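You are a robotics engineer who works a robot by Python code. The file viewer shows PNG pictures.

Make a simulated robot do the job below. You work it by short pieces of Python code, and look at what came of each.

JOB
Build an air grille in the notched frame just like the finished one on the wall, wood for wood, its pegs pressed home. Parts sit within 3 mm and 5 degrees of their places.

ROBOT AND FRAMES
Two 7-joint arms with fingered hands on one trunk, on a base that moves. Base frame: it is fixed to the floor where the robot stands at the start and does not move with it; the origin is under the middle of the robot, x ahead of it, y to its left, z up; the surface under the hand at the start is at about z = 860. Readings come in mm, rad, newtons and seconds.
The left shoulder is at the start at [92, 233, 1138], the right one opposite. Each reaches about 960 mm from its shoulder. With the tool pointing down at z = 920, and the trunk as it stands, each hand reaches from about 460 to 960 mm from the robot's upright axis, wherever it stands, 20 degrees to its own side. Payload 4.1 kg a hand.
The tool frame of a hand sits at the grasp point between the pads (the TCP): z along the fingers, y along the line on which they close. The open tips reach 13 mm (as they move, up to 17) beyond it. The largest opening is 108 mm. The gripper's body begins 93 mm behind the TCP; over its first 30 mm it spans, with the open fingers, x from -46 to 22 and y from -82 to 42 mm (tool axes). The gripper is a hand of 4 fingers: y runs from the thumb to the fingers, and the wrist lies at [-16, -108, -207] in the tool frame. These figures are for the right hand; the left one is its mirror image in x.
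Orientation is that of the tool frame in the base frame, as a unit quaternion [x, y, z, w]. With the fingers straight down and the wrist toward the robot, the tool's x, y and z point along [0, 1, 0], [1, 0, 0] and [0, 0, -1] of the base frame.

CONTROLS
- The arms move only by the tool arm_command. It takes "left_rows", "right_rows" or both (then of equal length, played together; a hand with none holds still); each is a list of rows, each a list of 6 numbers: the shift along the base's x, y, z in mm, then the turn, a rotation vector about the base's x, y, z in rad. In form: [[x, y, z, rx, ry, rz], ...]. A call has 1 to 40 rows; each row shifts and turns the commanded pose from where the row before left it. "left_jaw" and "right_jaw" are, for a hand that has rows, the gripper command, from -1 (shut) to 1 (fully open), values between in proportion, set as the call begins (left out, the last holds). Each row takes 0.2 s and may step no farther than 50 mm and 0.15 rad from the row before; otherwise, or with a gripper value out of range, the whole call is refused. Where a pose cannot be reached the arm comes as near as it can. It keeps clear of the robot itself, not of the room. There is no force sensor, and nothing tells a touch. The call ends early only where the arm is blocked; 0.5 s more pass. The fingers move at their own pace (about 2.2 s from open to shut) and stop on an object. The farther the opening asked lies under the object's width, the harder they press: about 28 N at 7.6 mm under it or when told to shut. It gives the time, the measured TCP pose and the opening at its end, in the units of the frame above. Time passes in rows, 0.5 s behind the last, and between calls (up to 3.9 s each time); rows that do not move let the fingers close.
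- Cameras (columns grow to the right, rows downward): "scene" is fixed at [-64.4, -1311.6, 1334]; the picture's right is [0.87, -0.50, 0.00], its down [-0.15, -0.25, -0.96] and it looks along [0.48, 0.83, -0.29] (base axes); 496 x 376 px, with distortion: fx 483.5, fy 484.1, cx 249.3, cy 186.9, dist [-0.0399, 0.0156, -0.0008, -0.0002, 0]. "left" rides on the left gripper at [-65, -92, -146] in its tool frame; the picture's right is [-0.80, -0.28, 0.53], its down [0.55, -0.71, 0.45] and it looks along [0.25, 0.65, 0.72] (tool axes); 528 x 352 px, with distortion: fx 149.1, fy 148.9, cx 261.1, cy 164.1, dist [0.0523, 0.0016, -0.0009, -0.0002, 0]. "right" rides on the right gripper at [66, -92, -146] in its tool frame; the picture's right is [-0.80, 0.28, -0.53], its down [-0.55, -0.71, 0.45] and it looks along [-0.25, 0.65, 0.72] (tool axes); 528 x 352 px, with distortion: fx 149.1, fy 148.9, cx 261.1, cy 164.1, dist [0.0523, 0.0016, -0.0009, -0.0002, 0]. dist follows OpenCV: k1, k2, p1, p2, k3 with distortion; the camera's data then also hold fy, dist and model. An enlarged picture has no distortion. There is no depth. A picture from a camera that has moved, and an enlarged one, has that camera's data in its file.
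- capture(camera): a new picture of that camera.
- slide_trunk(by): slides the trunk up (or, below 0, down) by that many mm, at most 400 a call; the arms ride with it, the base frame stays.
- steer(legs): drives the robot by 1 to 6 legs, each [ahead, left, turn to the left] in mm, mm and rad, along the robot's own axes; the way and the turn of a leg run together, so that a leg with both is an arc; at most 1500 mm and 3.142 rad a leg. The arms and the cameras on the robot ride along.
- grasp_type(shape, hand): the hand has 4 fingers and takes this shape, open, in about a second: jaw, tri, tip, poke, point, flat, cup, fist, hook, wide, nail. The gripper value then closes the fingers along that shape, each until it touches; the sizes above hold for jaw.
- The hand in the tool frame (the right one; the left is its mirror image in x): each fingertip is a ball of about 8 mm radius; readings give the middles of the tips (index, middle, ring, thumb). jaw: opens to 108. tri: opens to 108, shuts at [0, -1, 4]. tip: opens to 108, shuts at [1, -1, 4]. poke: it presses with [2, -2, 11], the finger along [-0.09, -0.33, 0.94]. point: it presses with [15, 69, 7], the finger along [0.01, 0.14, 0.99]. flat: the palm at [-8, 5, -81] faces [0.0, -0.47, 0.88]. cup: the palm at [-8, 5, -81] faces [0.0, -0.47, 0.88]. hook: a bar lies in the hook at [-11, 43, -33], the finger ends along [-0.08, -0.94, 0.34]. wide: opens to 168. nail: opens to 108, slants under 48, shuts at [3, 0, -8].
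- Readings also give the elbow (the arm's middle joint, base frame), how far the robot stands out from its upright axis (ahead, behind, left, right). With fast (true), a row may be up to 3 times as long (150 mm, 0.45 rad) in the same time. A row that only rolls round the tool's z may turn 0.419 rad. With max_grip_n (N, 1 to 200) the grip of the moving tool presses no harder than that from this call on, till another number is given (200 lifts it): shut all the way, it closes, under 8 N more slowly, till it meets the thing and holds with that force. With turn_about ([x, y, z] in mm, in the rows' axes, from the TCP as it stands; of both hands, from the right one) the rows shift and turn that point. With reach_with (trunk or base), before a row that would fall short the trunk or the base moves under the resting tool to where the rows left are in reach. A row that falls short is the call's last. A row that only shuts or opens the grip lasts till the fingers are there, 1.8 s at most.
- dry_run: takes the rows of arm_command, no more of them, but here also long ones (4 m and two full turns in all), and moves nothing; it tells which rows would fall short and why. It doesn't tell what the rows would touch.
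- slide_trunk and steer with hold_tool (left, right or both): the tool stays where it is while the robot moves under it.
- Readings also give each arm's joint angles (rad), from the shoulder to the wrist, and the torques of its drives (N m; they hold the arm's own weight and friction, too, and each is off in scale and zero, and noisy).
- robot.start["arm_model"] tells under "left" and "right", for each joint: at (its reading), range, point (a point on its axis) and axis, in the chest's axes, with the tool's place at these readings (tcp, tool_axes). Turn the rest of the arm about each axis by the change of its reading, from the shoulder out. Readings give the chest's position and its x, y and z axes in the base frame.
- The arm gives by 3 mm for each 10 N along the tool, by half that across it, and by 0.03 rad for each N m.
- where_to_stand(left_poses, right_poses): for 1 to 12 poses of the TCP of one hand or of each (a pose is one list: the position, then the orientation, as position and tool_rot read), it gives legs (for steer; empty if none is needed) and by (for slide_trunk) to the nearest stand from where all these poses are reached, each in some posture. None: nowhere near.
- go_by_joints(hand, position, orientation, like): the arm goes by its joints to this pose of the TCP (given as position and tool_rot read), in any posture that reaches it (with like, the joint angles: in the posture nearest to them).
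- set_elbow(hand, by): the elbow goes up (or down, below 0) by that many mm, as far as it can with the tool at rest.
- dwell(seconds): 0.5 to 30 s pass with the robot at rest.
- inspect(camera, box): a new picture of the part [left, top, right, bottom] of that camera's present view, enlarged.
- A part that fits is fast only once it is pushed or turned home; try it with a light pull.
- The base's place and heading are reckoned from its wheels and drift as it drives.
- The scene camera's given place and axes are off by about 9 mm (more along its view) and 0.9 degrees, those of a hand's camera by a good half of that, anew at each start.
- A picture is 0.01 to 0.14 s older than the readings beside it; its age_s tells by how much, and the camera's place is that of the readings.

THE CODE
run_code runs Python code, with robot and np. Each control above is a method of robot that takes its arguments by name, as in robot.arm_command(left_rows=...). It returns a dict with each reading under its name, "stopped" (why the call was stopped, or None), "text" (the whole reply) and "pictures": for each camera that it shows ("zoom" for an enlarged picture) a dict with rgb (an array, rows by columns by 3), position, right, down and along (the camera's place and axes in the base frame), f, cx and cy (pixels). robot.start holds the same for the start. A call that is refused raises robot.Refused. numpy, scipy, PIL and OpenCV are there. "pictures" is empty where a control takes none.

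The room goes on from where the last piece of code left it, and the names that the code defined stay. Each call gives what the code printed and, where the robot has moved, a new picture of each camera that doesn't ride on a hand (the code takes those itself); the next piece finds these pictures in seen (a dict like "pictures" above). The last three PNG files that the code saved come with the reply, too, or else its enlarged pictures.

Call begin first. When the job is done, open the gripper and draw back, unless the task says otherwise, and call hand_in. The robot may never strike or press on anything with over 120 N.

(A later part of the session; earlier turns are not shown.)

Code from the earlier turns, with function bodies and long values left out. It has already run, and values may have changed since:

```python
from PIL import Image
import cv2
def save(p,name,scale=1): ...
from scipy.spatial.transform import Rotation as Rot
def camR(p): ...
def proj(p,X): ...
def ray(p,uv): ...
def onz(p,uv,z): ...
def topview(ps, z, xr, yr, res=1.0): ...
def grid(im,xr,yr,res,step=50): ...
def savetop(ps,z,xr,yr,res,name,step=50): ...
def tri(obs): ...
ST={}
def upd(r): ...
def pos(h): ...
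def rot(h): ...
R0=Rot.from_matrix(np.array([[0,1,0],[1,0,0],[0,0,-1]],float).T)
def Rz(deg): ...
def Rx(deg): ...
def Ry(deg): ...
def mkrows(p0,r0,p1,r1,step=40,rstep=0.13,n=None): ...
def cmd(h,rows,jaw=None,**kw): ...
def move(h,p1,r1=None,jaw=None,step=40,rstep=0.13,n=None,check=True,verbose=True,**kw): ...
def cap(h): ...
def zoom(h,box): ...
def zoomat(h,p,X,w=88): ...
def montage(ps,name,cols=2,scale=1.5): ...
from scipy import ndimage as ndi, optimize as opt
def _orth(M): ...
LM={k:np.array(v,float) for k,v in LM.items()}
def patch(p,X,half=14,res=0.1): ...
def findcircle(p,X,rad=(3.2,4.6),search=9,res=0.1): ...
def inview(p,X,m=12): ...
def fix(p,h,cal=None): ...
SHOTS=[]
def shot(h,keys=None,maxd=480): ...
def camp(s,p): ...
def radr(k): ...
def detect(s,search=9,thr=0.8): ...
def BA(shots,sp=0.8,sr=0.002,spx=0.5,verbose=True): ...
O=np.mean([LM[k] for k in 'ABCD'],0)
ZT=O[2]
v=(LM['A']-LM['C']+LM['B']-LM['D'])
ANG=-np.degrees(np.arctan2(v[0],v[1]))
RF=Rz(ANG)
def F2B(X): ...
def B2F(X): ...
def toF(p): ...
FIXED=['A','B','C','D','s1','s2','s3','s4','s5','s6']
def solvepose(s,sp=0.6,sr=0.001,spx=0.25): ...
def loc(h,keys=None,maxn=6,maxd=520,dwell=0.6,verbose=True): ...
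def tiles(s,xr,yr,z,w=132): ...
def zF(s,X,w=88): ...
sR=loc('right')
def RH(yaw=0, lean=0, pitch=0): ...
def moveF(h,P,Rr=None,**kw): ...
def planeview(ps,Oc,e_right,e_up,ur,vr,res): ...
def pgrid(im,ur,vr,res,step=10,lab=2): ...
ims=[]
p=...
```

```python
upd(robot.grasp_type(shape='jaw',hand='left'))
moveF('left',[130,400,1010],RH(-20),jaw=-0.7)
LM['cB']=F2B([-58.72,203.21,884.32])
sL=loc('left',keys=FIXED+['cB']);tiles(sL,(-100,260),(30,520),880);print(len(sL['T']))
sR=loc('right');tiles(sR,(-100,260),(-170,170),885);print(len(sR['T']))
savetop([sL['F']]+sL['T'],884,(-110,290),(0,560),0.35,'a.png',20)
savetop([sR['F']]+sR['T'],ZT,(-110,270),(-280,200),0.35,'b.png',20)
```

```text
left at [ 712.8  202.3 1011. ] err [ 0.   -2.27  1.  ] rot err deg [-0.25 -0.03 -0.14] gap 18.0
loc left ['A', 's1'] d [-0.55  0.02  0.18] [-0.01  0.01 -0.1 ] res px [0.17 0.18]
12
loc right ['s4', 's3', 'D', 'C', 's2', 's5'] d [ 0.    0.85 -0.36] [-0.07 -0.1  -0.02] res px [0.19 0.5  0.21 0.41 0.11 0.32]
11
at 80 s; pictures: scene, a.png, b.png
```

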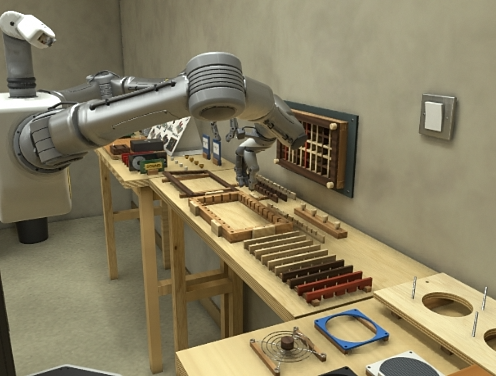

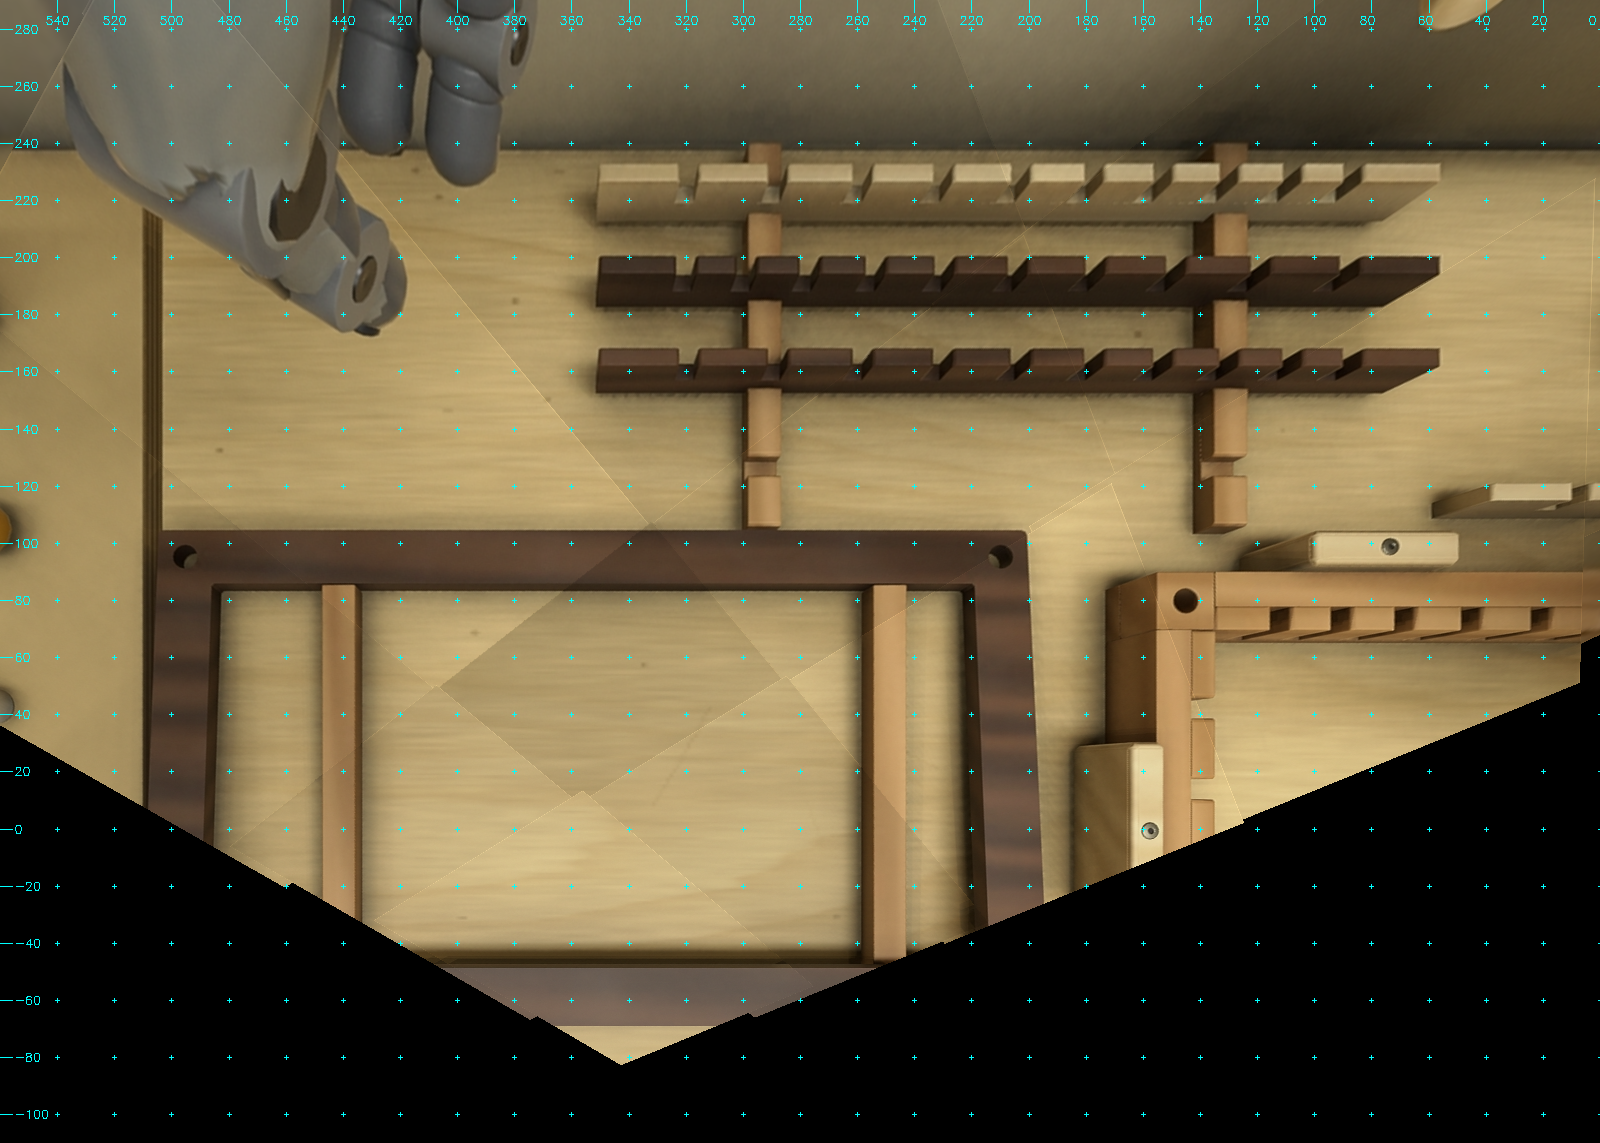

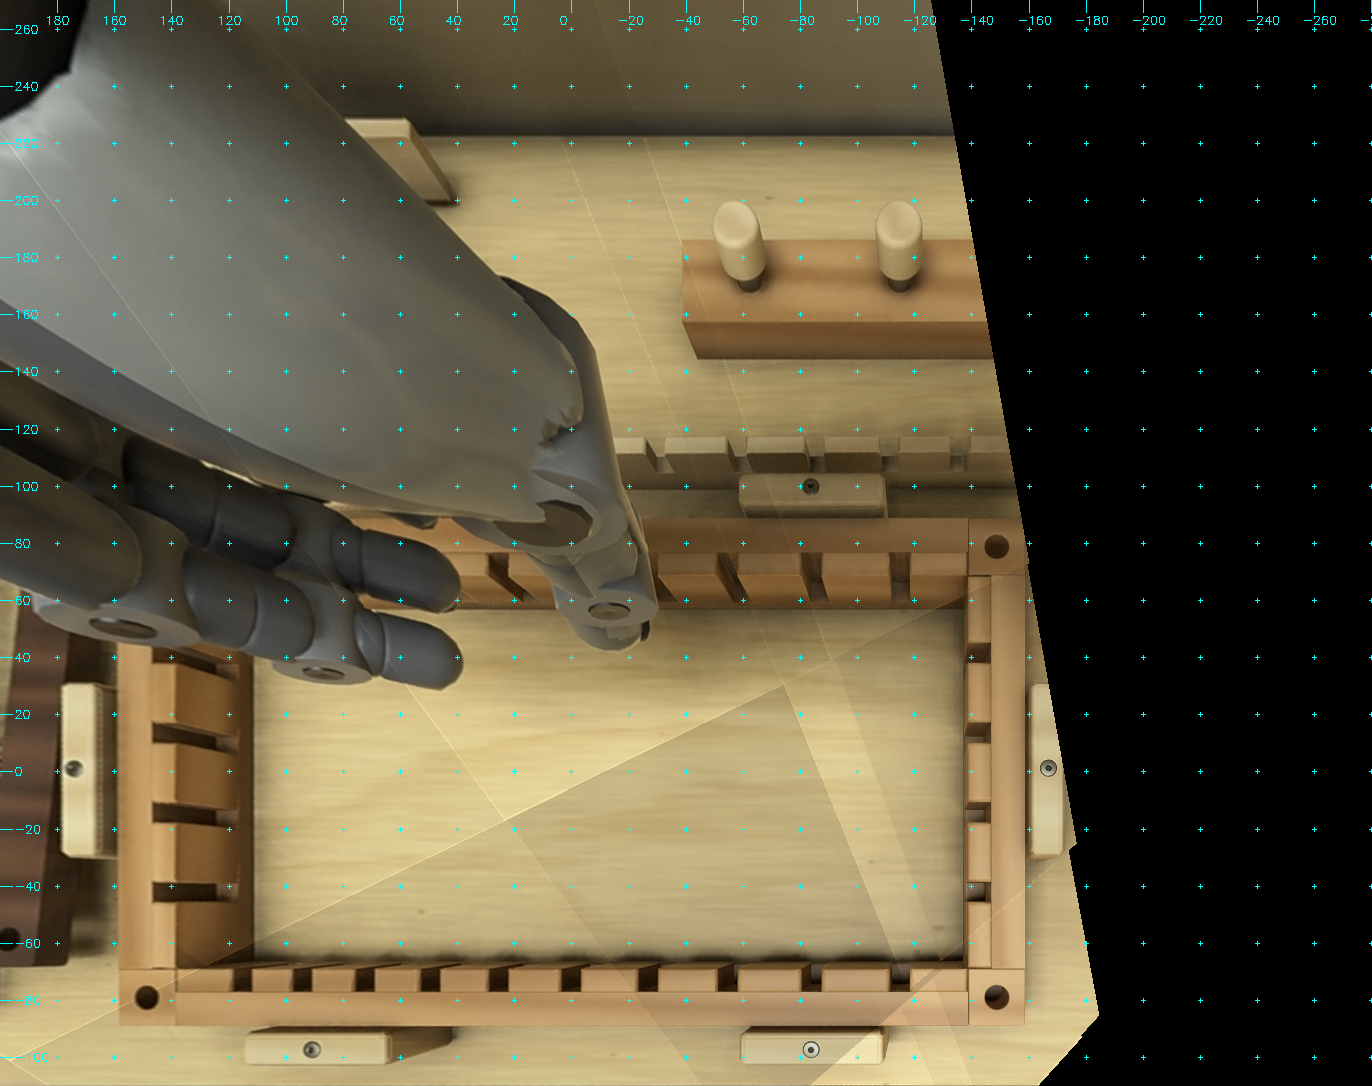

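```python
def pv(ps,Oc,er,eu,ur,vr,res,step=5,lab=2): return pgrid(planeview(ps,Oc,er,eu,ur,vr,res),ur,vr,res,step,lab)
ex,ey,ez=np.eye(3)
PR=[sR['F']]+sR['T'];PL=[sL['F']]+sL['T']
a=pv(PR,[0,0,ZT],-ey,ex,(-10,170),(-95,-60),0.12)
b=pv(PR,[0,0,ZT],ex,ey,(-90,90),(-165,-130),0.12)
c=pv(PR,[69,0,0],-ey,ez,(-10,170),(850,895),0.12)
d=pv(PR,[0,138.7,0],ex,ez,(-90,90),(850,895),0.12)
Image.fromarray(np.vstack([a,b,c,d])).save('a.png')
print(sL['F']['position'],sR['F']['position'])
a=pv(PL,[0,0,886],-ey,ex,(-360,-180),(140,240),0.12)
b=pv(PL,[0,0,886],-ey,ex,(-220,-40),(140,240),0.12)
Image.fromarray(np.vstack([a,b])).save('b.png')
```

```text
[  15.11  367.12 1163.27] [ -44.51 -121.65 1104.44]
at 80 s; pictures: a.png, b.png
```

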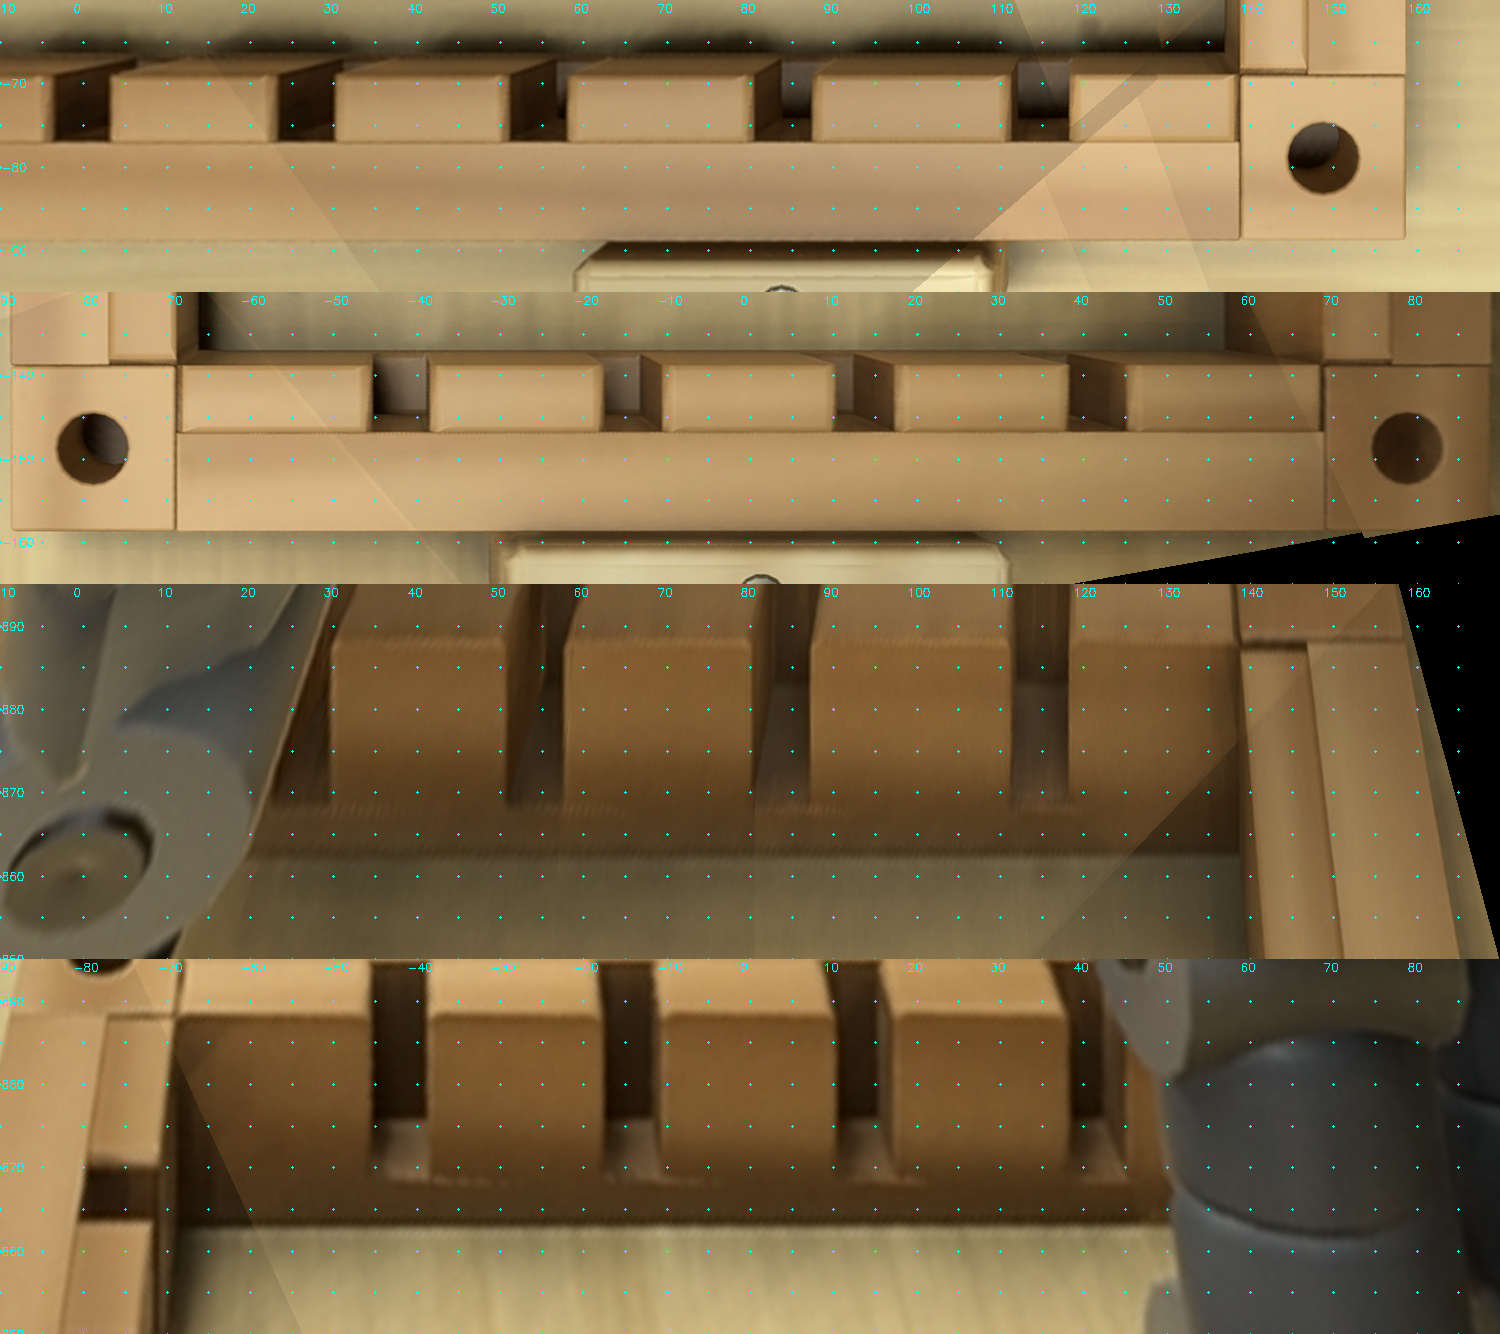

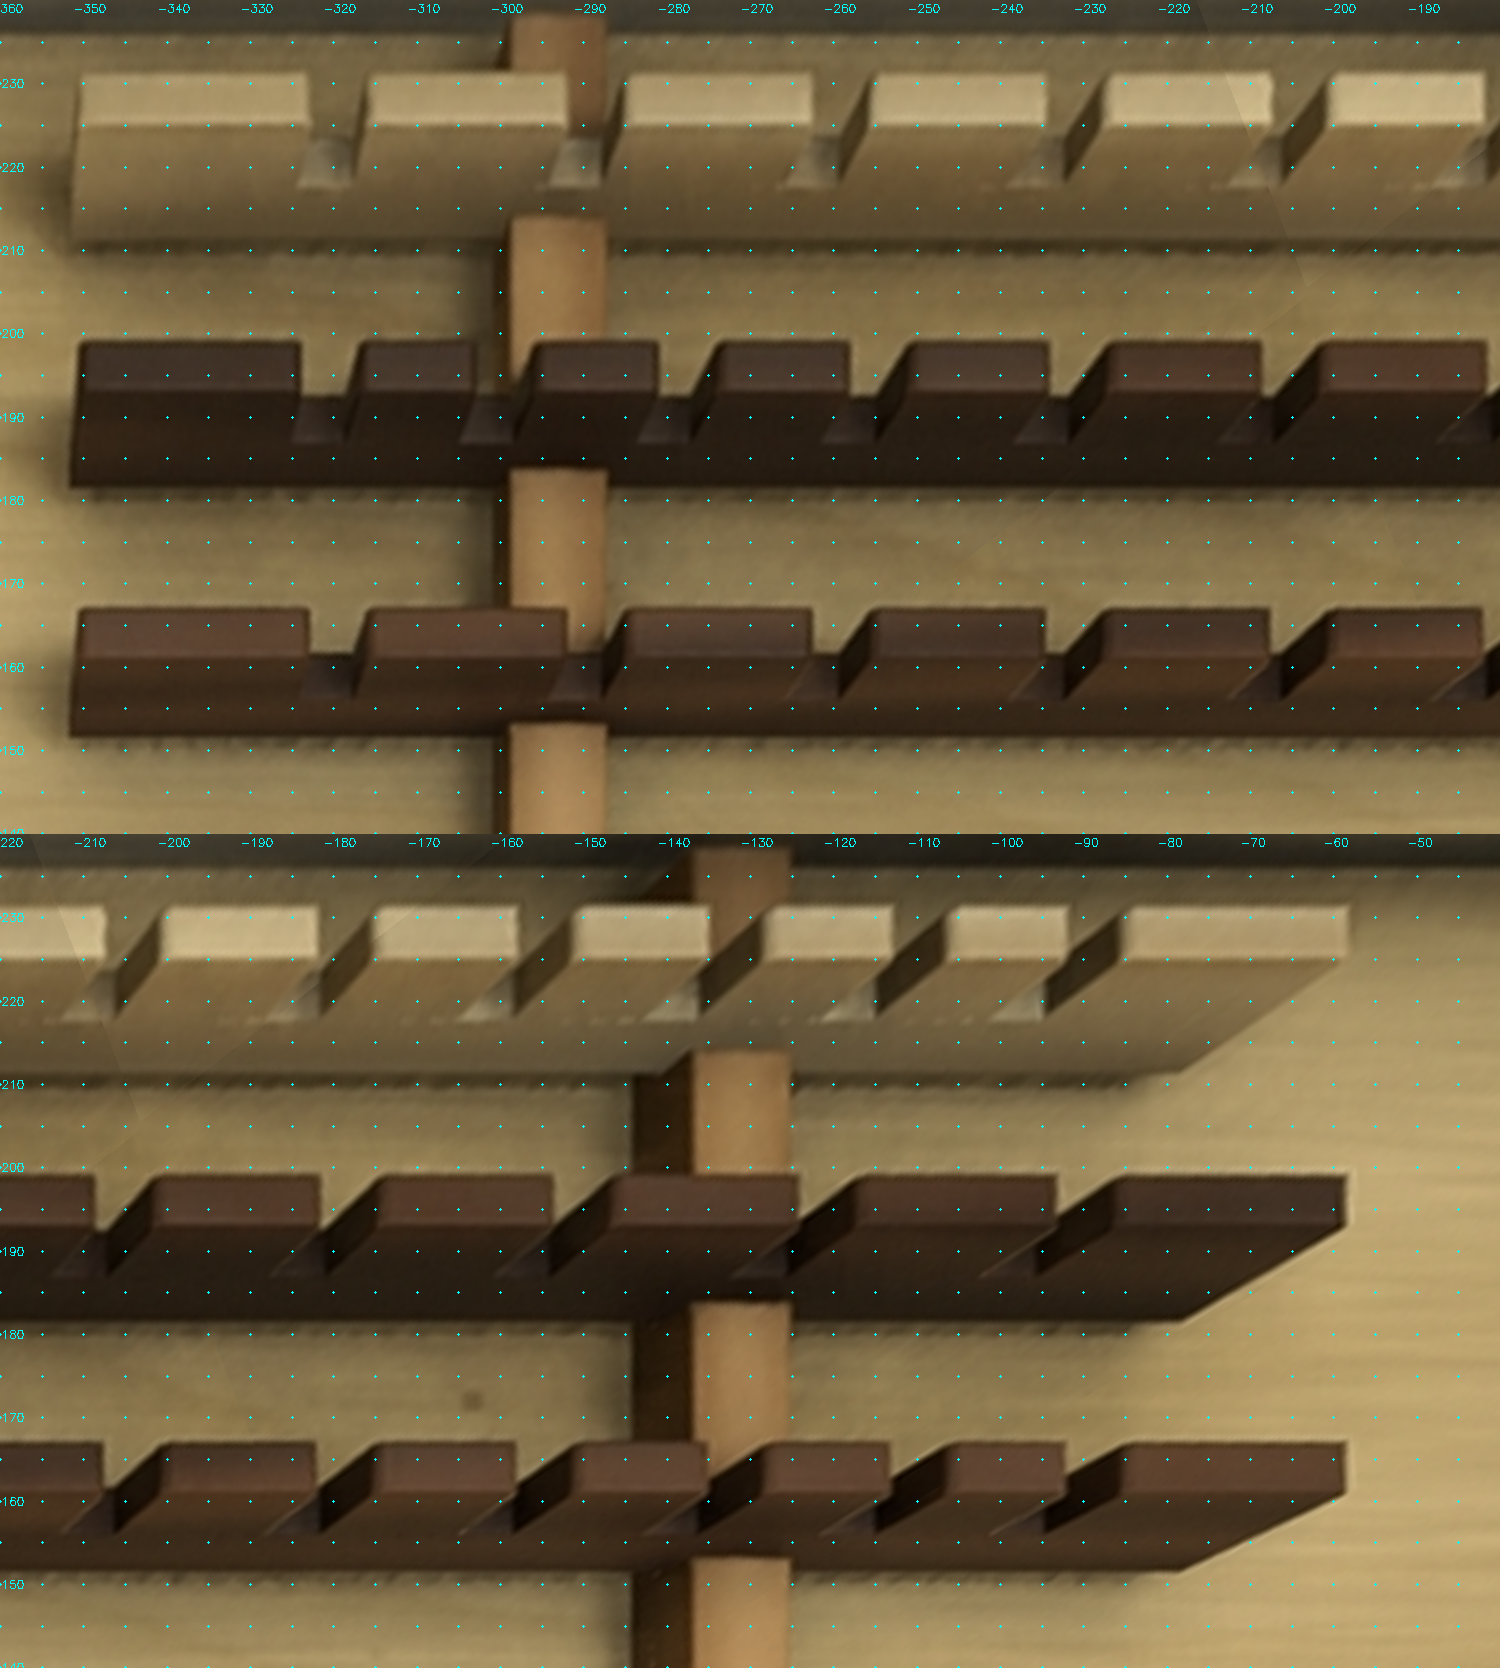

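```python
def profile(ps,Oc,er,eu,ur,vr,res=0.05):
    im=planeview(ps,Oc,er,eu,ur,vr,res).astype(float);u=np.arange(ur[0],ur[1],res)
    return u,im.mean(0)
def edges1d(u,c,thr=8,sig=0.25):
    res=u[1]-u[0];g=ndi.gaussian_filter1d(c.mean(1),sig/res,order=1)/res
    from scipy.signal import find_peaks
    i,_=find_peaks(np.abs(g),height=thr,distance=int(1.0/res))
    return [(round(float(u[k]),2),int(g[k])) for k in i]
def notches(e,w=(6,7.8)):
    return [(round((a[0]+b[0])/2,2),round(b[0]-a[0],2)) for a in e for b in e if a[1]<-25 and b[1]>25 and w[0]<b[0]-a[0]<w[1]]
print('near',notches(edges1d(*profile(PR,[0,0,ZT],ey,ex,(-135,135),(-75,-71)))))
print('far',notches(edges1d(*profile(PR,[0,0,ZT],ey,ex,(-135,135),(71,75)))))
print('right',notches(edges1d(*profile(PR,[0,0,ZT],ex,ey,(-65,65),(-145,-141)))))
print('left',notches(edges1d(*profile(PR,[0,0,ZT],ex,ey,(-65,65),(141,145)))))
print('left (L)',notches(edges1d(*profile(PL,[0,0,ZT],ex,ey,(-65,65),(141,145)))))
print('far (L)',notches(edges1d(*profile(PL,[0,0,ZT],ey,ex,(-135,135),(71,75)))))
print('back wall right',edges1d(*profile(PR,[0,0,ZT],ey,ex,(-162,-130),(-43,-40))))
print('back wall near',edges1d(*profile(PR,[0,0,ZT],ex,ey,(-95,-60),(-116,-113))))
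```

```text
near [(-114.75, 7.1), (-83.93, 7.05), (-54.55, 7.0), (-26.7, 6.9), (0.2, 6.9), (25.6, 6.9), (49.5, 6.9), (72.45, 6.9), (94.33, 6.85), (115.3, 6.8)]
far [(-114.75, 7.2), (-83.88, 7.25), (-54.62, 7.05), (-26.4, 7.3), (25.7, 7.0)]
right [(-41.92, 7.05), (-14.15, 7.2), (13.7, 7.2), (41.67, 7.05)]
left [(-42.17, 6.95), (-14.38, 6.95), (13.53, 7.05)]
left (L) []
far (L) [(26.0, 7.4), (50.0, 7.5), (50.58, 6.35), (73.43, 6.55), (95.3, 6.8), (116.2, 6.9)]
back wall right [(-161.05, -11), (-159.9, -11), (-158.6, 83), (-146.8, -118), (-145.05, -23), (-144.1, 36), (-138.55, 10), (-136.85, 54)]
back wall near [(-94.25, -21), (-91.8, -15), (-88.65, 59), (-81.75, -9), (-77.0, -164), (-74.25, -30), (-72.55, 23), (-70.65, 16), (-67.35, -45), (-65.3, 37), (-60.6, 10)]
at 80 s; pictures: none, as the robot has not moved
```

```python
NY=np.array([-114.8,-83.9,-54.55,-26.6,0.2,25.6,49.6,72.6,94.5,115.5]);NX=np.array([-41.85,-13.95,13.95,41.85])
def comb_model(L,cs,H=20.,T=6.,W=7.,up=True,along='y'):
    # origin: middle of the top edge
    if up:
        poly=[(-L/2,-H),(-L/2,0)]
        for c in cs: poly+=[(c-W/2,0),(c-W/2,-H/2),(c+W/2,-H/2),(c+W/2,0)]
        poly+=[(L/2,0),(L/2,-H)]
    else:
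        poly=[(-L/2,0),(-L/2,-H)]
        for c in cs: poly+=[(c-W/2,-H),(c-W/2,-H/2),(c+W/2,-H/2),(c+W/2,-H)]
        poly+=[(L/2,-H),(L/2,0)]
    f=(lambda s,t,z:np.array([t,s,z],float)) if along=='y' else (lambda s,t,z:np.array([s,t,z],float))
    E=[]
    for i,(a,b) in enumerate(zip(poly,poly[1:]+poly[:1])):
        for t in(-T/2,T/2): E.append((f(a[0],t,a[1]),f(b[0],t,b[1])))
        E.append((f(a[0],-T/2,a[1]),f(a[0],T/2,a[1])))
    zs,zt=((-H,-H/2),(-H/2-1,0)) if up else ((-H/2,0),(-H,-H/2+1))
    B=[(f(-L/2,-T/2,zs[0]),f(L/2,T/2,zs[1]))]
    b=[-L/2]+[c+d for c in cs for d in(-W/2,W/2)]+[L/2]
    for i in range(0,len(b),2): B.append((f(b[i],-T/2,zt[0]),f(b[i+1],T/2,zt[1])))
    return dict(E=E,B=B)
def samples(m,ds=1.5):
    P=[];D=[]
    for a,b in m['E']:
        l=np.linalg.norm(b-a);n=max(1,int((l-1.6)/ds))
        for t in (np.arange(n)+.5)/n: P.append(a+(b-a)*(0.8+t*(l-1.6))/l);D.append((b-a)/l)
    return np.array(P),np.array(D)
def hidden(P,C,B,eps=0.12):
    d=C-P;hid=np.zeros(len(P),bool);d=np.where(np.abs(d)<1e-9,1e-9,d)
    for lo,hi in B:
        t1=(lo+eps-P)/d;t2=(hi-eps-P)/d
        tn=np.minimum(t1,t2).max(1);tf=np.maximum(t1,t2).min(1)
        hid|=(tn<tf)&(tf>0)&(tn<1)
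    return hid
def frame_boxes():
    B=[];z0=862.3
    for sx in(-1,1): B.append((np.array([min(sx*76.9,sx*88.8),-158.7,z0]),np.array([max(sx*76.9,sx*88.8),158.7,ZT])))
    for sy in(-1,1): B.append((np.array([-88.8,min(sy*146.75,sy*158.7),z0]),np.array([88.8,max(sy*146.75,sy*158.7),ZT])))
    b=[-146.75]+[c+d for c in NY for d in(-3.5,3.5)]+[146.75]
    for sx in(-1,1):
        for i in range(0,len(b),2): B.append((np.array([min(sx*68.85,sx*78),b[i],z0]),np.array([max(sx*68.85,sx*78),b[i+1],ZT])))
    b=[-76.9]+[c+d for c in NX for d in(-3.5,3.5)]+[76.9]
    for sy in(-1,1):
        for i in range(0,len(b),2): B.append((np.array([b[i],min(sy*138.75,sy*148),z0]),np.array([b[i+1],max(sy*138.75,sy*148),ZT])))
    return B
FB=frame_boxes()
def prep(p):
    if 'lg' not in p:
        im=p['rgb'].astype(np.float32);p['lg']=np.stack([ndi.gaussian_filter(np.log(im[...,c]+20),0.8) for c in range(3)],-1)
        b=cv2.GaussianBlur(im,(0,0),2.0);sat=(b[...,0]-b[...,2])/(b[...,0]+5)
        p['gray']=ndi.binary_dilation(ndi.binary_opening(sat<0.10,iterations=2),iterations=4)
    return p
def fitpose(m,t,Rm,pics,occ=(),Rs=(2.5,1.5,0.9,0.6,0.6),prior=(3,3,3,.05,.05,.05),ds=1.5,verbose=True,sel=None,usegray=True):
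    P,D=samples(m,ds);t=np.array(t,float);t0=t.copy();R0_=Rm
    if sel is not None: k=sel(P);P,D=P[k],D[k]
    for Rmm in Rs:
        W=Rm.apply(P)+t;WD=Rm.apply(D);obs=[];done={}
        for p in pics[::-1]:
            prep(p);h,w=p['rgb'].shape[:2];key=tuple(np.round(p['position'],2))
            if key not in done:
                hid=hidden(P,Rm.inv().apply(p['position']-t),m['B'])
                for B,bt,bR in occ: hid|=hidden(bR.inv().apply(W-bt),bR.inv().apply(p['position']-bt),B)
                done[key]=hid
            uv=proj(p,W);tg=proj(p,W+WD*0.5)-uv;ln=np.linalg.norm(tg,axis=1)
            depth=(W-p['position'])@p['along'];sc=p['f']/depth
            ok=~done[key]&(uv[:,0]>10)&(uv[:,0]<w-10)&(uv[:,1]>10)&(uv[:,1]<h-10)&(ln>0.15*sc)
            i=np.where(ok)[0]
            if len(i)==0: continue
            done[key]=done[key]|ok
            tg=tg[i]/ln[i,None];n=np.stack([-tg[:,1],tg[:,0]],1);u=uv[i];s_=sc[i]
            if usegray: g=p['gray'][u[:,1].astype(int),u[:,0].astype(int)]
            else: g=np.zeros(len(i),bool)
            ss=np.linspace(-1,1,41);rng=np.maximum(Rmm*s_,2.0)
            pts=u[:,None,None,:]+(ss[None,:]*rng[:,None])[:,:,None,None]*n[:,None,None,:]+np.array([-1.5,0,1.5])[None,None,:,None]*tg[:,None,None,:]
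            def samp(off):
                q=pts+off*n[:,None,None,:]
                return np.stack([ndi.map_coordinates(p['lg'][...,c],[q[...,1],q[...,0]],order=1,mode='nearest').mean(2) for c in range(3)],-1)
            G=np.linalg.norm(samp(0.8)-samp(-0.8),axis=-1)
            pk=(G[:,1:-1]>=G[:,:-2])&(G[:,1:-1]>=G[:,2:])
            S=np.where(pk,np.sqrt(G[:,1:-1])*np.exp(-ss[1:-1]**2*0.8),0);j=S.argmax(1)+1;ar=np.arange(len(i))
            gm=G[ar,j];good=(S.max(1)>0)&(gm>0.05)&~g
            dd=0.5*(G[ar,j-1]-G[ar,j+1])/np.minimum(G[ar,j-1]-2*gm+G[ar,j+1],-1e-9)
            e=u+((ss[j]+dd*0.05)*rng)[:,None]*n
            obs.append((p,i[good],e[good],n[good],s_[good],np.minimum(gm[good]/0.2,1)))
        def res(x):
            Rn=Rot.from_rotvec(x[3:])*Rm;tn=t+x[:3];out=[]
            for p,i,e,n,s_,w in obs: out.append(((proj(p,Rn.apply(P[i])+tn)-e)*n).sum(1)/s_*w/(Rmm/4))
            out.append(np.r_[tn-t0,(Rn*R0_.inv()).as_rotvec()]/np.array(prior))
            return np.concatenate(out)
        sol=opt.least_squares(res,np.zeros(6),loss='cauchy',x_scale=[1,1,1,.01,.01,.01]);x=sol.x
        Rm=Rot.from_rotvec(x[3:])*Rm;t=t+x[:3]
    r=res(x)[:-6]*(Rs[-1]/4)
    try: sd=np.sqrt(np.diag(np.linalg.inv(sol.jac.T@sol.jac)))*3
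    except Exception: sd=np.full(6,np.nan)
    if verbose: print('fit t',t,'rot',np.degrees(Rm.as_rotvec()),'n',len(r),'med',round(float(np.median(np.abs(r))),3),'sd',sd[:3],np.degrees(sd[3:]))
    return t,Rm
def overlay(p,items,scale=2,occ=()):
    im=cv2.resize(p['rgb'],None,fx=scale,fy=scale,interpolation=cv2.INTER_CUBIC)
    for m,t,Rm in items:
        P,D=samples(m,1.5);W=Rm.apply(P)+t;hid=hidden(P,Rm.inv().apply(p['position']-t),m['B'])
        for B,bt,bR in occ: hid|=hidden(bR.inv().apply(W-bt),bR.inv().apply(p['position']-bt),B)
        for u,v in (proj(p,W[~hid])+0.5)*scale-0.5:
            if np.isfinite(u) and -10<u<im.shape[1]+10 and -10<v<im.shape[0]+10: cv2.circle(im,(int(u*8),int(v*8)),6,(0,255,255),-1,cv2.LINE_AA,3)
    return im
I3=Rot.identity()
MLONG=comb_model(292.,NY)
LS={}
for k,x,fl in(('L1',164,1),('L2',196,0),('L3',228,1)):
    LS[k]=fitpose(MLONG,[x,204.5,886.3],Rz(180*fl),sL['T'])
def best(pics,X):
    c=[(np.linalg.norm((proj(p,X)-[264,177])/[264,177]),i) for i,p in enumerate(pics)];c=[a for a in c if np.isfinite(a[0])]
    return pics[min(c)[1]]
it=[(MLONG,)+LS[k] for k in LS]
montage([overlay(best(sL['T'],np.array([196,330,880.])),it),overlay(best(sL['T'],np.array([196,80,880.])),it)],'a.png',cols=1,scale=1)
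```

```text
fit t [163.55 204.75 887.1 ] rot [   1.09    0.18 -179.96] n 717 med 0.065 sd [0.19 0.15 0.35] [0.13 0.18 0.07]
fit t [195.94 204.72 886.36] rot [-0.17 -0.93 -0.1 ] n 730 med 0.08 sd [0.28 0.18 0.43] [0.14 0.2  0.09]
fit t [228.1  204.3  886.06] rot [ -2.61   0.39 179.82] n 730 med 0.087 sd [0.36 0.22 0.48] [0.18 0.23 0.13]
at 80 s; pictures: a.png
```

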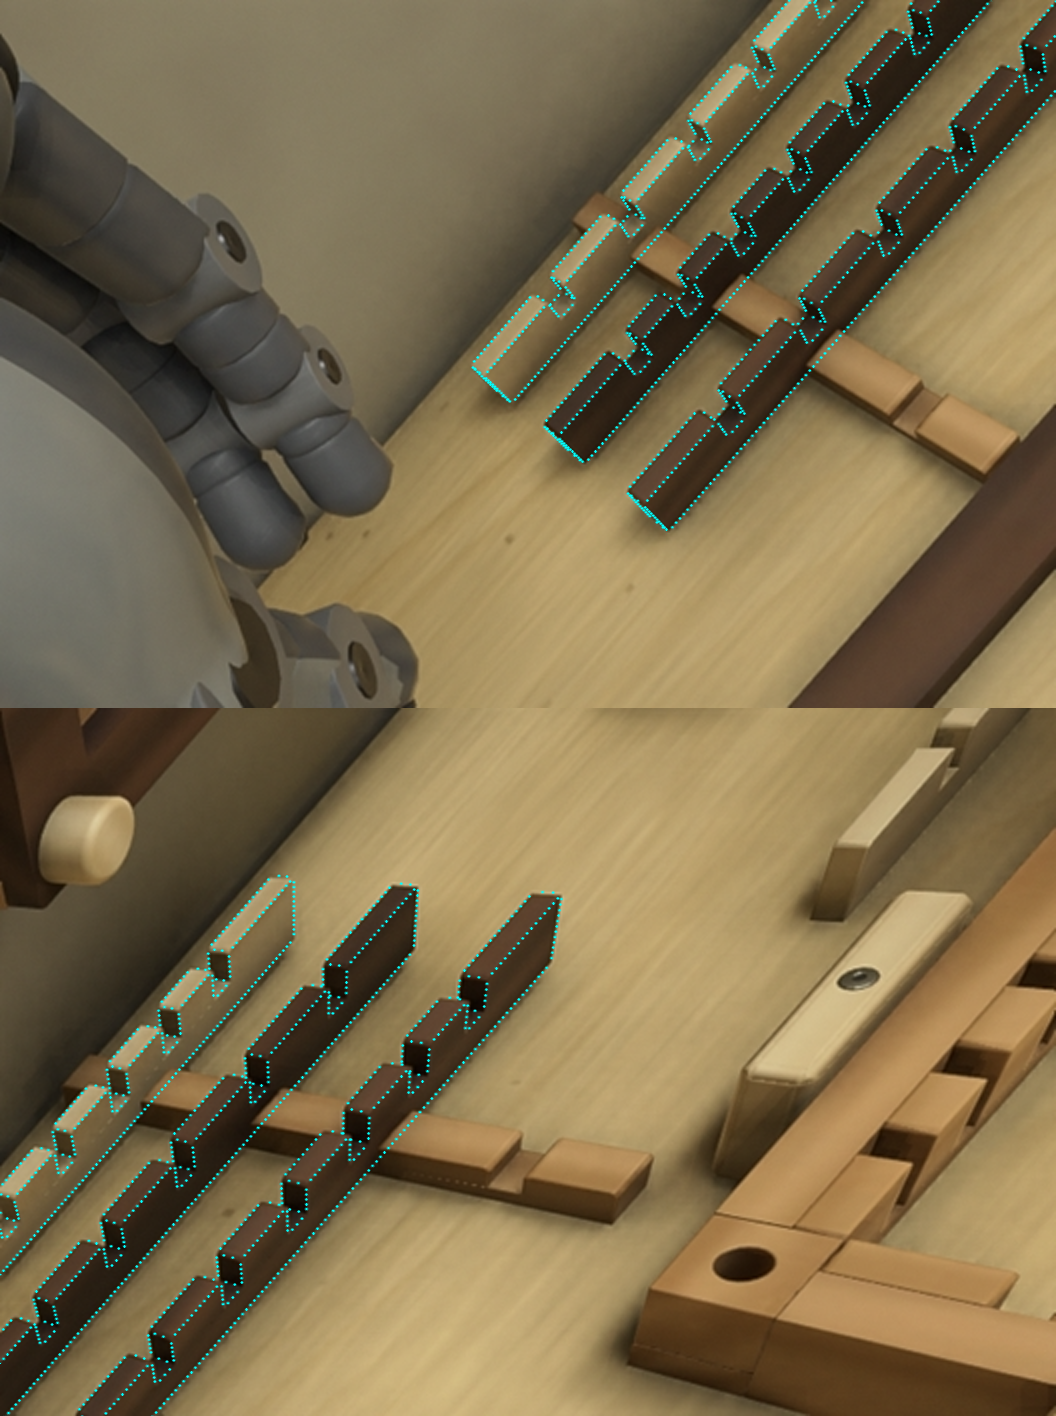

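```python
def tilesP(s,P,w=132):
    uv=proj(s['F'],np.asarray(P,float)).reshape(-1,2);uv=uv[np.isfinite(uv[:,0])]
    uv=uv[(uv[:,0]>1)&(uv[:,0]<527)&(uv[:,1]>1)&(uv[:,1]<351)]
    hh=w*352/528;out=[]
    if len(uv)==0: return out
    sx,sy=w*0.85,hh*0.8;o=uv.min(0);ext=uv.max(0)-o;nn=np.floor(ext/[sx,sy])+1;o=o-(nn*[sx,sy]-ext)/2
    cells=sorted(set(map(tuple,np.floor((uv-o)/[sx,sy]).astype(int))))
    for i,j in cells:
        cu,cv=o[0]+(i+.5)*sx,o[1]+(j+.5)*sy
        l=np.clip(cu-w/2,0,528-w);t=np.clip(cv-hh/2,0,352-hh)
        out.append(toF(camp(s,zoom(s['h'],[l,t,l+w,t+hh]))))
    s['T']+=out
    return out
wallP=np.array([[240,y,z] for y in range(-200,201,10) for z in range(920,1181,10)],float)
moveF('right',[0,-330,1050],RH(80))
moveF('left',[40,260,1030],RH(-10))
s1=loc('left');w1=tilesP(s1,wallP,176)
moveF('left',[20,200,960],RH(-5))
s2=loc('left');w2=tilesP(s2,wallP,176)
a=pv([s1['F']]+w1,[228,0,0],-ey,ez,(-230,230),(900,1200),0.4,10,4);b=pv([s2['F']]+w2,[228,0,0],-ey,ez,(-230,230),(900,1200),0.4,10,4)
Image.fromarray(np.vstack([a,b])).save('a.png');print(s1['F']['position'],s2['F']['position'])
```

```text
right at [ 522.6 -514.3 1047.7] err [-1.89 -1.69 -2.3 ] rot err deg [-0.01 -0.11  0.14] gap 27.5
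left at [ 610.3   74.4 1028.8] err [-1.53  2.14 -1.2 ] rot err deg [ 0.14 -0.18  0.07] gap 14.6
loc left ['s6', 'B', 's5', 'A', 's1', 's2'] d [ 0.51 -0.4  -0.25] [-0.04 -0.01  0.06] res px [0.2  0.03 0.19 0.24 0.08 0.13]
left at [585.9  14.  961.8] err [-1.17 -0.06  1.8 ] rot err deg [ 0.16 -0.01 -0.04] gap 14.6
loc left ['B', 's5', 's6', 'A', 's1', 's2'] d [-0.24  0.85  0.25] [-0.01 -0.05 -0.  ] res px [0.28 0.3  0.24 0.26 0.07 0.13]
[ -69.79  209.07 1182.02] [ -82.6   139.23 1114.74]
at 86 s; pictures: scene, a.png
```

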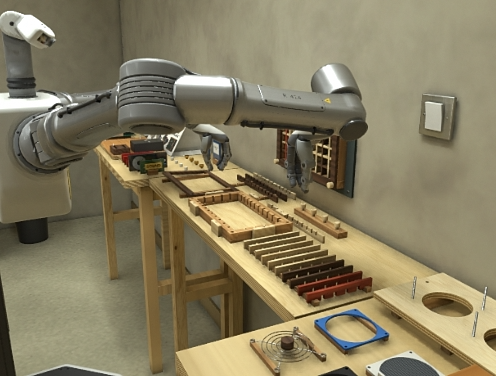

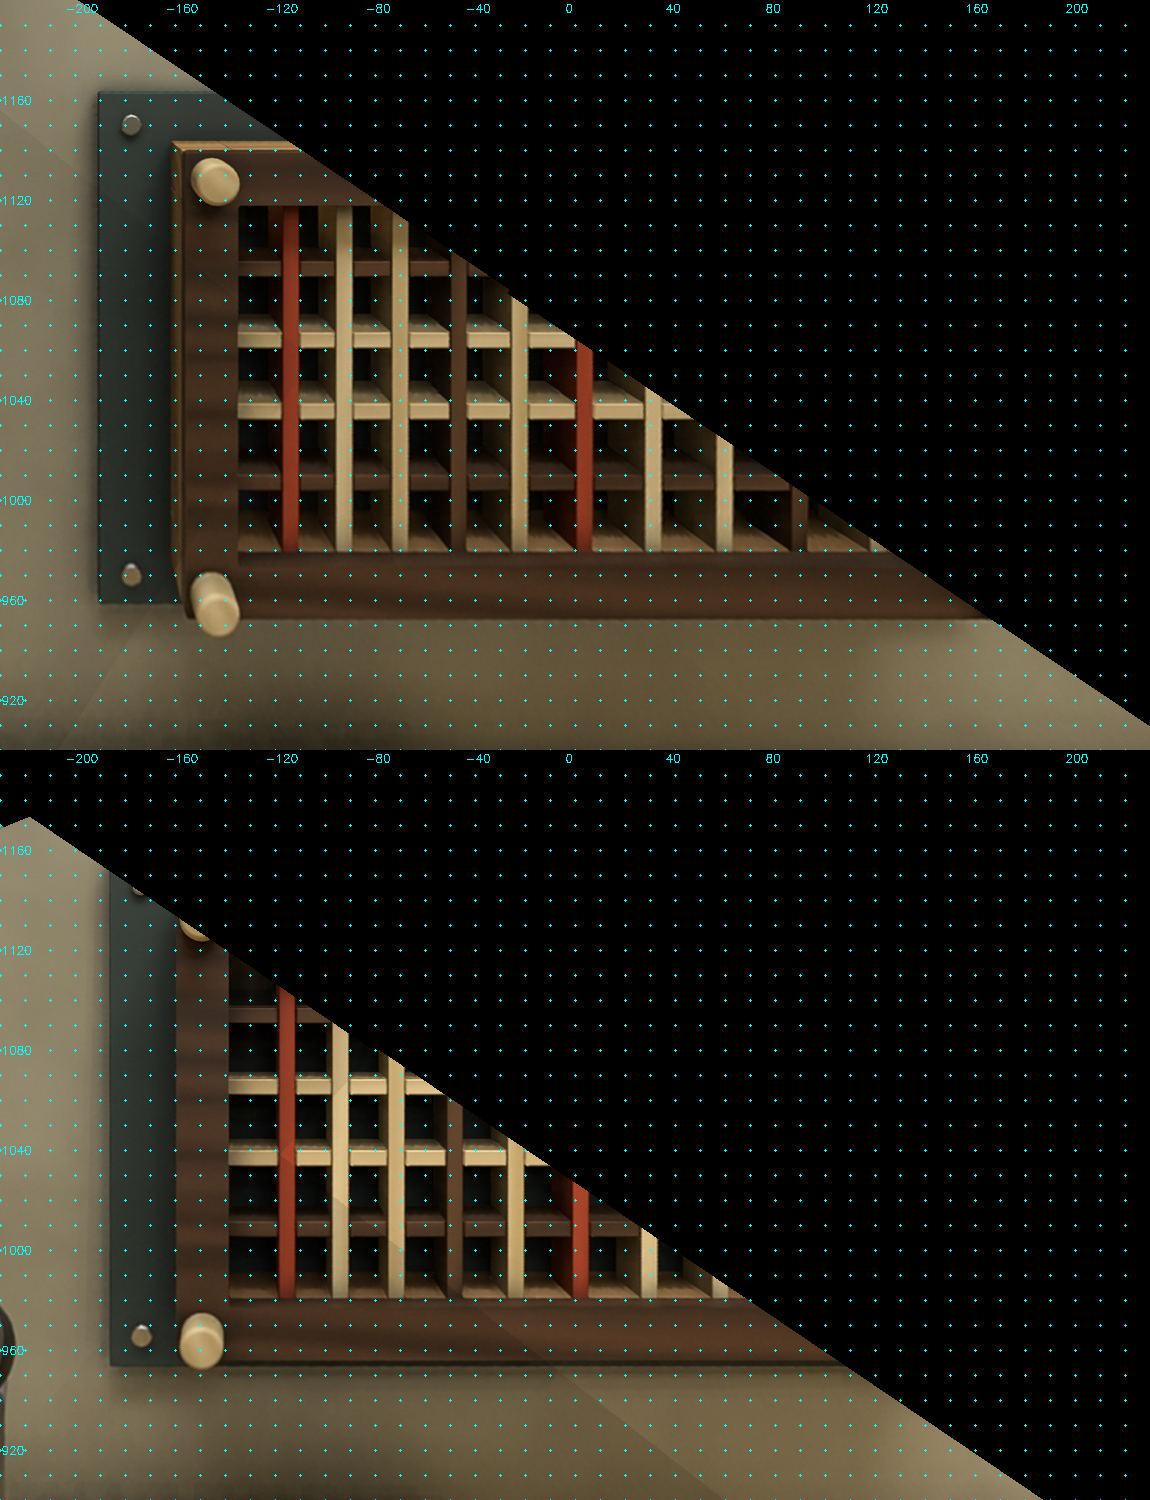

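```python
AM=robot.start['arm_model']
def fk(h,q,pts=False):
    m=AM[h];Rm=np.eye(3);t=np.zeros(3);P=[]
    for a,p,ax,qi in zip(m['at'],m['point'],m['axis'],q):
        p=np.array(p);ax=np.array(ax);ax=ax/np.linalg.norm(ax);P.append(Rm@p+t)
        Ri=cv2.Rodrigues(ax*(qi-a))[0];t=t+Rm@(p-Ri@p);Rm=Rm@Ri
    T=Rm@np.array(m['tcp'])+t;RT=Rm@_orth(np.array(m['tool_axes']).T)
    return (T,RT,np.array(P)) if pts else (T,RT)
def chest(): return np.array(ST['chest position'],float),_orth(np.array(ST['chest axes']).T)
def ik(h,PF,Rr,q0,dz=0,wq=0.3):
    c,Rc=chest();c=c+[0,0,dz];pt=Rc.T@(F2B(np.array(PF,float))-c);Rt=Rc.T@Rr.as_matrix();rg=np.array(AM[h]['range'])
    q0=np.clip(q0,rg[:,0]+0.03,rg[:,1]-0.03)
    def res(q):
        T,RT=fk(h,q);return np.r_[T-pt,cv2.Rodrigues(RT@Rt.T)[0].ravel()*200,(q-q0)*wq]
    s=opt.least_squares(res,q0,bounds=(rg[:,0]+0.02,rg[:,1]-0.02),max_nfev=60)
    return s.x,np.linalg.norm(s.fun[:6]),B2F(fk(h,s.x,True)[2]@Rc.T+c)
def margin(h,q):
    rg=np.array(AM[h]['range']);return np.minimum(q-rg[:,0],rg[:,1]-q).min()
for h in('left','right'):
    q=np.array(ST[h+'_joint angles']);c,Rc=chest();T,RT,P=fk(h,q,True);print(h,q,Rc@T+c-pos(h),B2F(P@Rc.T+c)[3:].round(0).tolist())
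rng=np.random.default_rng(0)
def iks(h,PF,Rr,dz=0,n=16,top=4):
    rg=np.array(AM[h]['range']);out=[]
    for i in range(n):
        q,e,P=ik(h,PF,Rr,rg[:,0]+(rg[:,1]-rg[:,0])*(0.15+0.7*rng.random(7)),dz)
        if e<1: out.append((margin(h,q),q,P))
    out.sort(key=lambda a:-a[0])
    for m,q,P in out[:top]: print('  ',round(m,2),q,'elbow',P[3].round(0),'wrist',P[5].round(0))
    return out
for dz in(0,150):
    for h,P,Rr,nm in(('left',[164,204,885],RH(0),'L1 pick'),('left',[-14,0,895],RH(0),'place 0'),('left',[14,0,895],RH(-180),'place 180'),('right',[112,-190,881],RH(0),'L4 pick'),('right',[14,82,895],RH(180),'place 180'),('right',[0,-500,885],RH(90),'short far'),('right',[0,115,895],RH(90),'short place')):
        print(dz,h,nm);iks(h,P,Rr,dz,12,3)
```

```text
left [ 1.47  0.79 -1.31  2.21  0.93 -1.5   1.59] [-1.83  2.55  2.44] [[-154.0, 563.0, 1157.0], [-129.0, 456.0, 1149.0], [-90.0, 227.0, 1171.0], [-57.0, 224.0, 1127.0]]
right [ 1.71  1.74 -1.91  1.33 -0.55  1.4   1.55] [-3.92  3.15  3.92] [[-343.0, -435.0, 1255.0], [-240.0, -473.0, 1251.0], [-8.0, -439.0, 1258.0], [-3.0, -406.0, 1214.0]]
0 left L1 pick
   0.92 [ 1.63  0.61 -1.55  1.29 -1.95  1.01 -2.02] elbow [-124.  483. 1188.] wrist [  56.  220. 1092.]
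   0.86 [ 1.58  0.61 -1.47  1.3  -2.    1.06 -2.04] elbow [-124.  488. 1171.] wrist [  56.  220. 1092.]
   0.81 [ 1.46  0.62 -1.47  1.66  0.88 -1.2   1.44] elbow [-129.  507. 1126.] wrist [  56.  220. 1092.]
0 left place 0
   0.64 [ 1.87  0.24 -1.59  1.52 -1.95  1.27 -1.43] elbow [-123.  320. 1237.] wrist [-122.   16. 1102.]
   0.59 [ 1.75  0.27 -1.63  1.9   0.99 -1.42  2.04] elbow [-112.  347. 1193.] wrist [-122.   16. 1102.]
   0.38 [ 1.54  0.23 -1.44  1.88  0.86 -1.63  1.89] elbow [-108.  358. 1116.] wrist [-122.   16. 1102.]
0 left place 180
0 right L4 pick
   0.48 [ 1.59  1.45 -1.98  2.03  0.81 -0.72  1.45] elbow [-244. -394. 1231.] wrist [   4. -206. 1088.]
   0.47 [ 0.97  1.41 -1.16  2.04  0.87 -1.01  1.18] elbow [-261. -420. 1130.] wrist [   4. -206. 1088.]
   0.47 [ 1.07  1.43 -1.29  2.04  0.87 -0.96  1.22] elbow [-259. -418. 1149.] wrist [   4. -206. 1088.]
0 right place 180
   0.39 [ 1.82  0.62 -2.18  1.22 -0.47  1.52  0.57] elbow [ -85. -123. 1244.] wrist [ 122.   98. 1102.]
   0.23 [ 1.5   0.66 -1.55  1.15 -0.94  1.77  0.83] elbow [ -78. -164. 1146.] wrist [ 122.   98. 1102.]
   0.23 [ 1.5   0.66 -1.54  1.15 -0.94  1.78  0.83] elbow [ -78. -165. 1145.] wrist [ 122.   98. 1102.]
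0 right short far
   0.27 [ 1.07  1.41 -1.73  0.5  -0.4   1.74  0.83] elbow [-257. -417. 1131.] wrist [  16. -608. 1092.]
   0.23 [ 0.98  1.39 -1.47  0.46 -0.57  1.78  0.87] elbow [-257. -417. 1118.] wrist [  16. -608. 1092.]
   0.14 [ 0.86  1.33 -0.96  0.39 -0.95  1.87  0.92] elbow [-254. -414. 1096.] wrist [  16. -608. 1092.]
0 right short place
   0.67 [ 1.67  1.   -1.9   1.73 -0.73  0.57  2.14] elbow [-127. -268. 1227.] wrist [  16.    7. 1102.]
   0.6 [ 1.36  0.99 -1.4   1.68 -1.13  0.84  2.41] elbow [-128. -290. 1141.] wrist [  16.    7. 1102.]
   0.46 [ 0.94  0.8  -0.74  2.06  1.49 -1.3  -0.22] elbow [-148. -278. 1000.] wrist [  16.    7. 1102.]
150 left L1 pick
   0.86 [ 1.11  0.46 -1.36  1.46  0.56 -1.15  1.35] elbow [-154.  486. 1134.] wrist [  56.  220. 1092.]
   0.84 [ 1.35  0.51 -1.72  1.48  0.7  -0.96  1.62] elbow [-128.  481. 1215.] wrist [  56.  220. 1092.]
   0.8 [ 1.03  0.42 -1.23  1.44  0.5  -1.21  1.25] elbow [-166.  479. 1105.] wrist [  56.  220. 1092.]
150 left place 0
   0.53 [ 1.32  0.14 -1.64  1.71  0.6  -1.48  1.93] elbow [-127.  351. 1168.] wrist [-122.   16. 1102.]
   0.5 [ 1.63  0.1  -1.7   1.41 -2.2   1.2  -1.33] elbow [-115.  299. 1277.] wrist [-122.   16. 1102.]
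   0.47 [ 1.72  0.07 -1.8   1.4  -2.12  1.12 -1.27] elbow [-119.  282. 1302.] wrist [-122.   16. 1102.]
150 left place 180
150 right L4 pick
   0.67 [ 0.44  1.   -0.67  1.84  0.55 -1.1   0.91] elbow [-290. -379. 1085.] wrist [   4. -206. 1088.]
   0.66 [ 0.9   1.27 -1.44  1.85  0.53 -0.77  1.41] elbow [-240. -402. 1224.] wrist [   4. -206. 1088.]
   0.61 [ 0.32  0.51 -0.12  1.79  0.35 -1.4   0.38] elbow [-308. -255.  961.] wrist [   4. -206. 1088.]
150 right place 180
   0.35 [ 1.59  0.48 -2.22  1.06 -0.52  1.38  0.49] elbow [ -70. -101. 1290.] wrist [ 122.   98. 1102.]
   0.34 [ 1.27  0.56 -1.35  1.39  1.99 -1.66 -2.02] elbow [ -85. -156. 1204.] wrist [ 122.   98. 1102.]
   0.26 [ 1.62  0.46 -2.31  1.08 -0.44  1.35  0.45] elbow [ -70.  -91. 1301.] wrist [ 122.   98. 1102.]
150 right short far
   0.18 [ 0.73  1.05 -0.2   0.49  1.52 -1.83 -2.04] elbow [-224. -374. 1165.] wrist [  16. -608. 1092.]
   0.1 [ 0.81  0.95  0.21  0.35  1.03 -1.9  -2.15] elbow [-199. -352. 1169.] wrist [  16. -608. 1092.]
   0.1 [ 0.76  0.97  0.13  0.42  1.15 -1.9  -2.1 ] elbow [-209. -358. 1160.] wrist [  16. -608. 1092.]
150 right short place
   0.77 [ 1.18  0.87 -1.54  1.55 -1.17  0.64  2.23] elbow [-125. -273. 1213.] wrist [  16.    7. 1102.]
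   0.76 [ 1.17  0.87 -1.52  1.54 -1.19  0.65  2.24] elbow [-126. -273. 1210.] wrist [  16.    7. 1102.]
   0.73 [ 1.12  0.86 -1.42  1.54 -1.26  0.71  2.27] elbow [-132. -276. 1194.] wrist [  16.    7. 1102.]
at 86 s; pictures: none, as the robot has not moved
```

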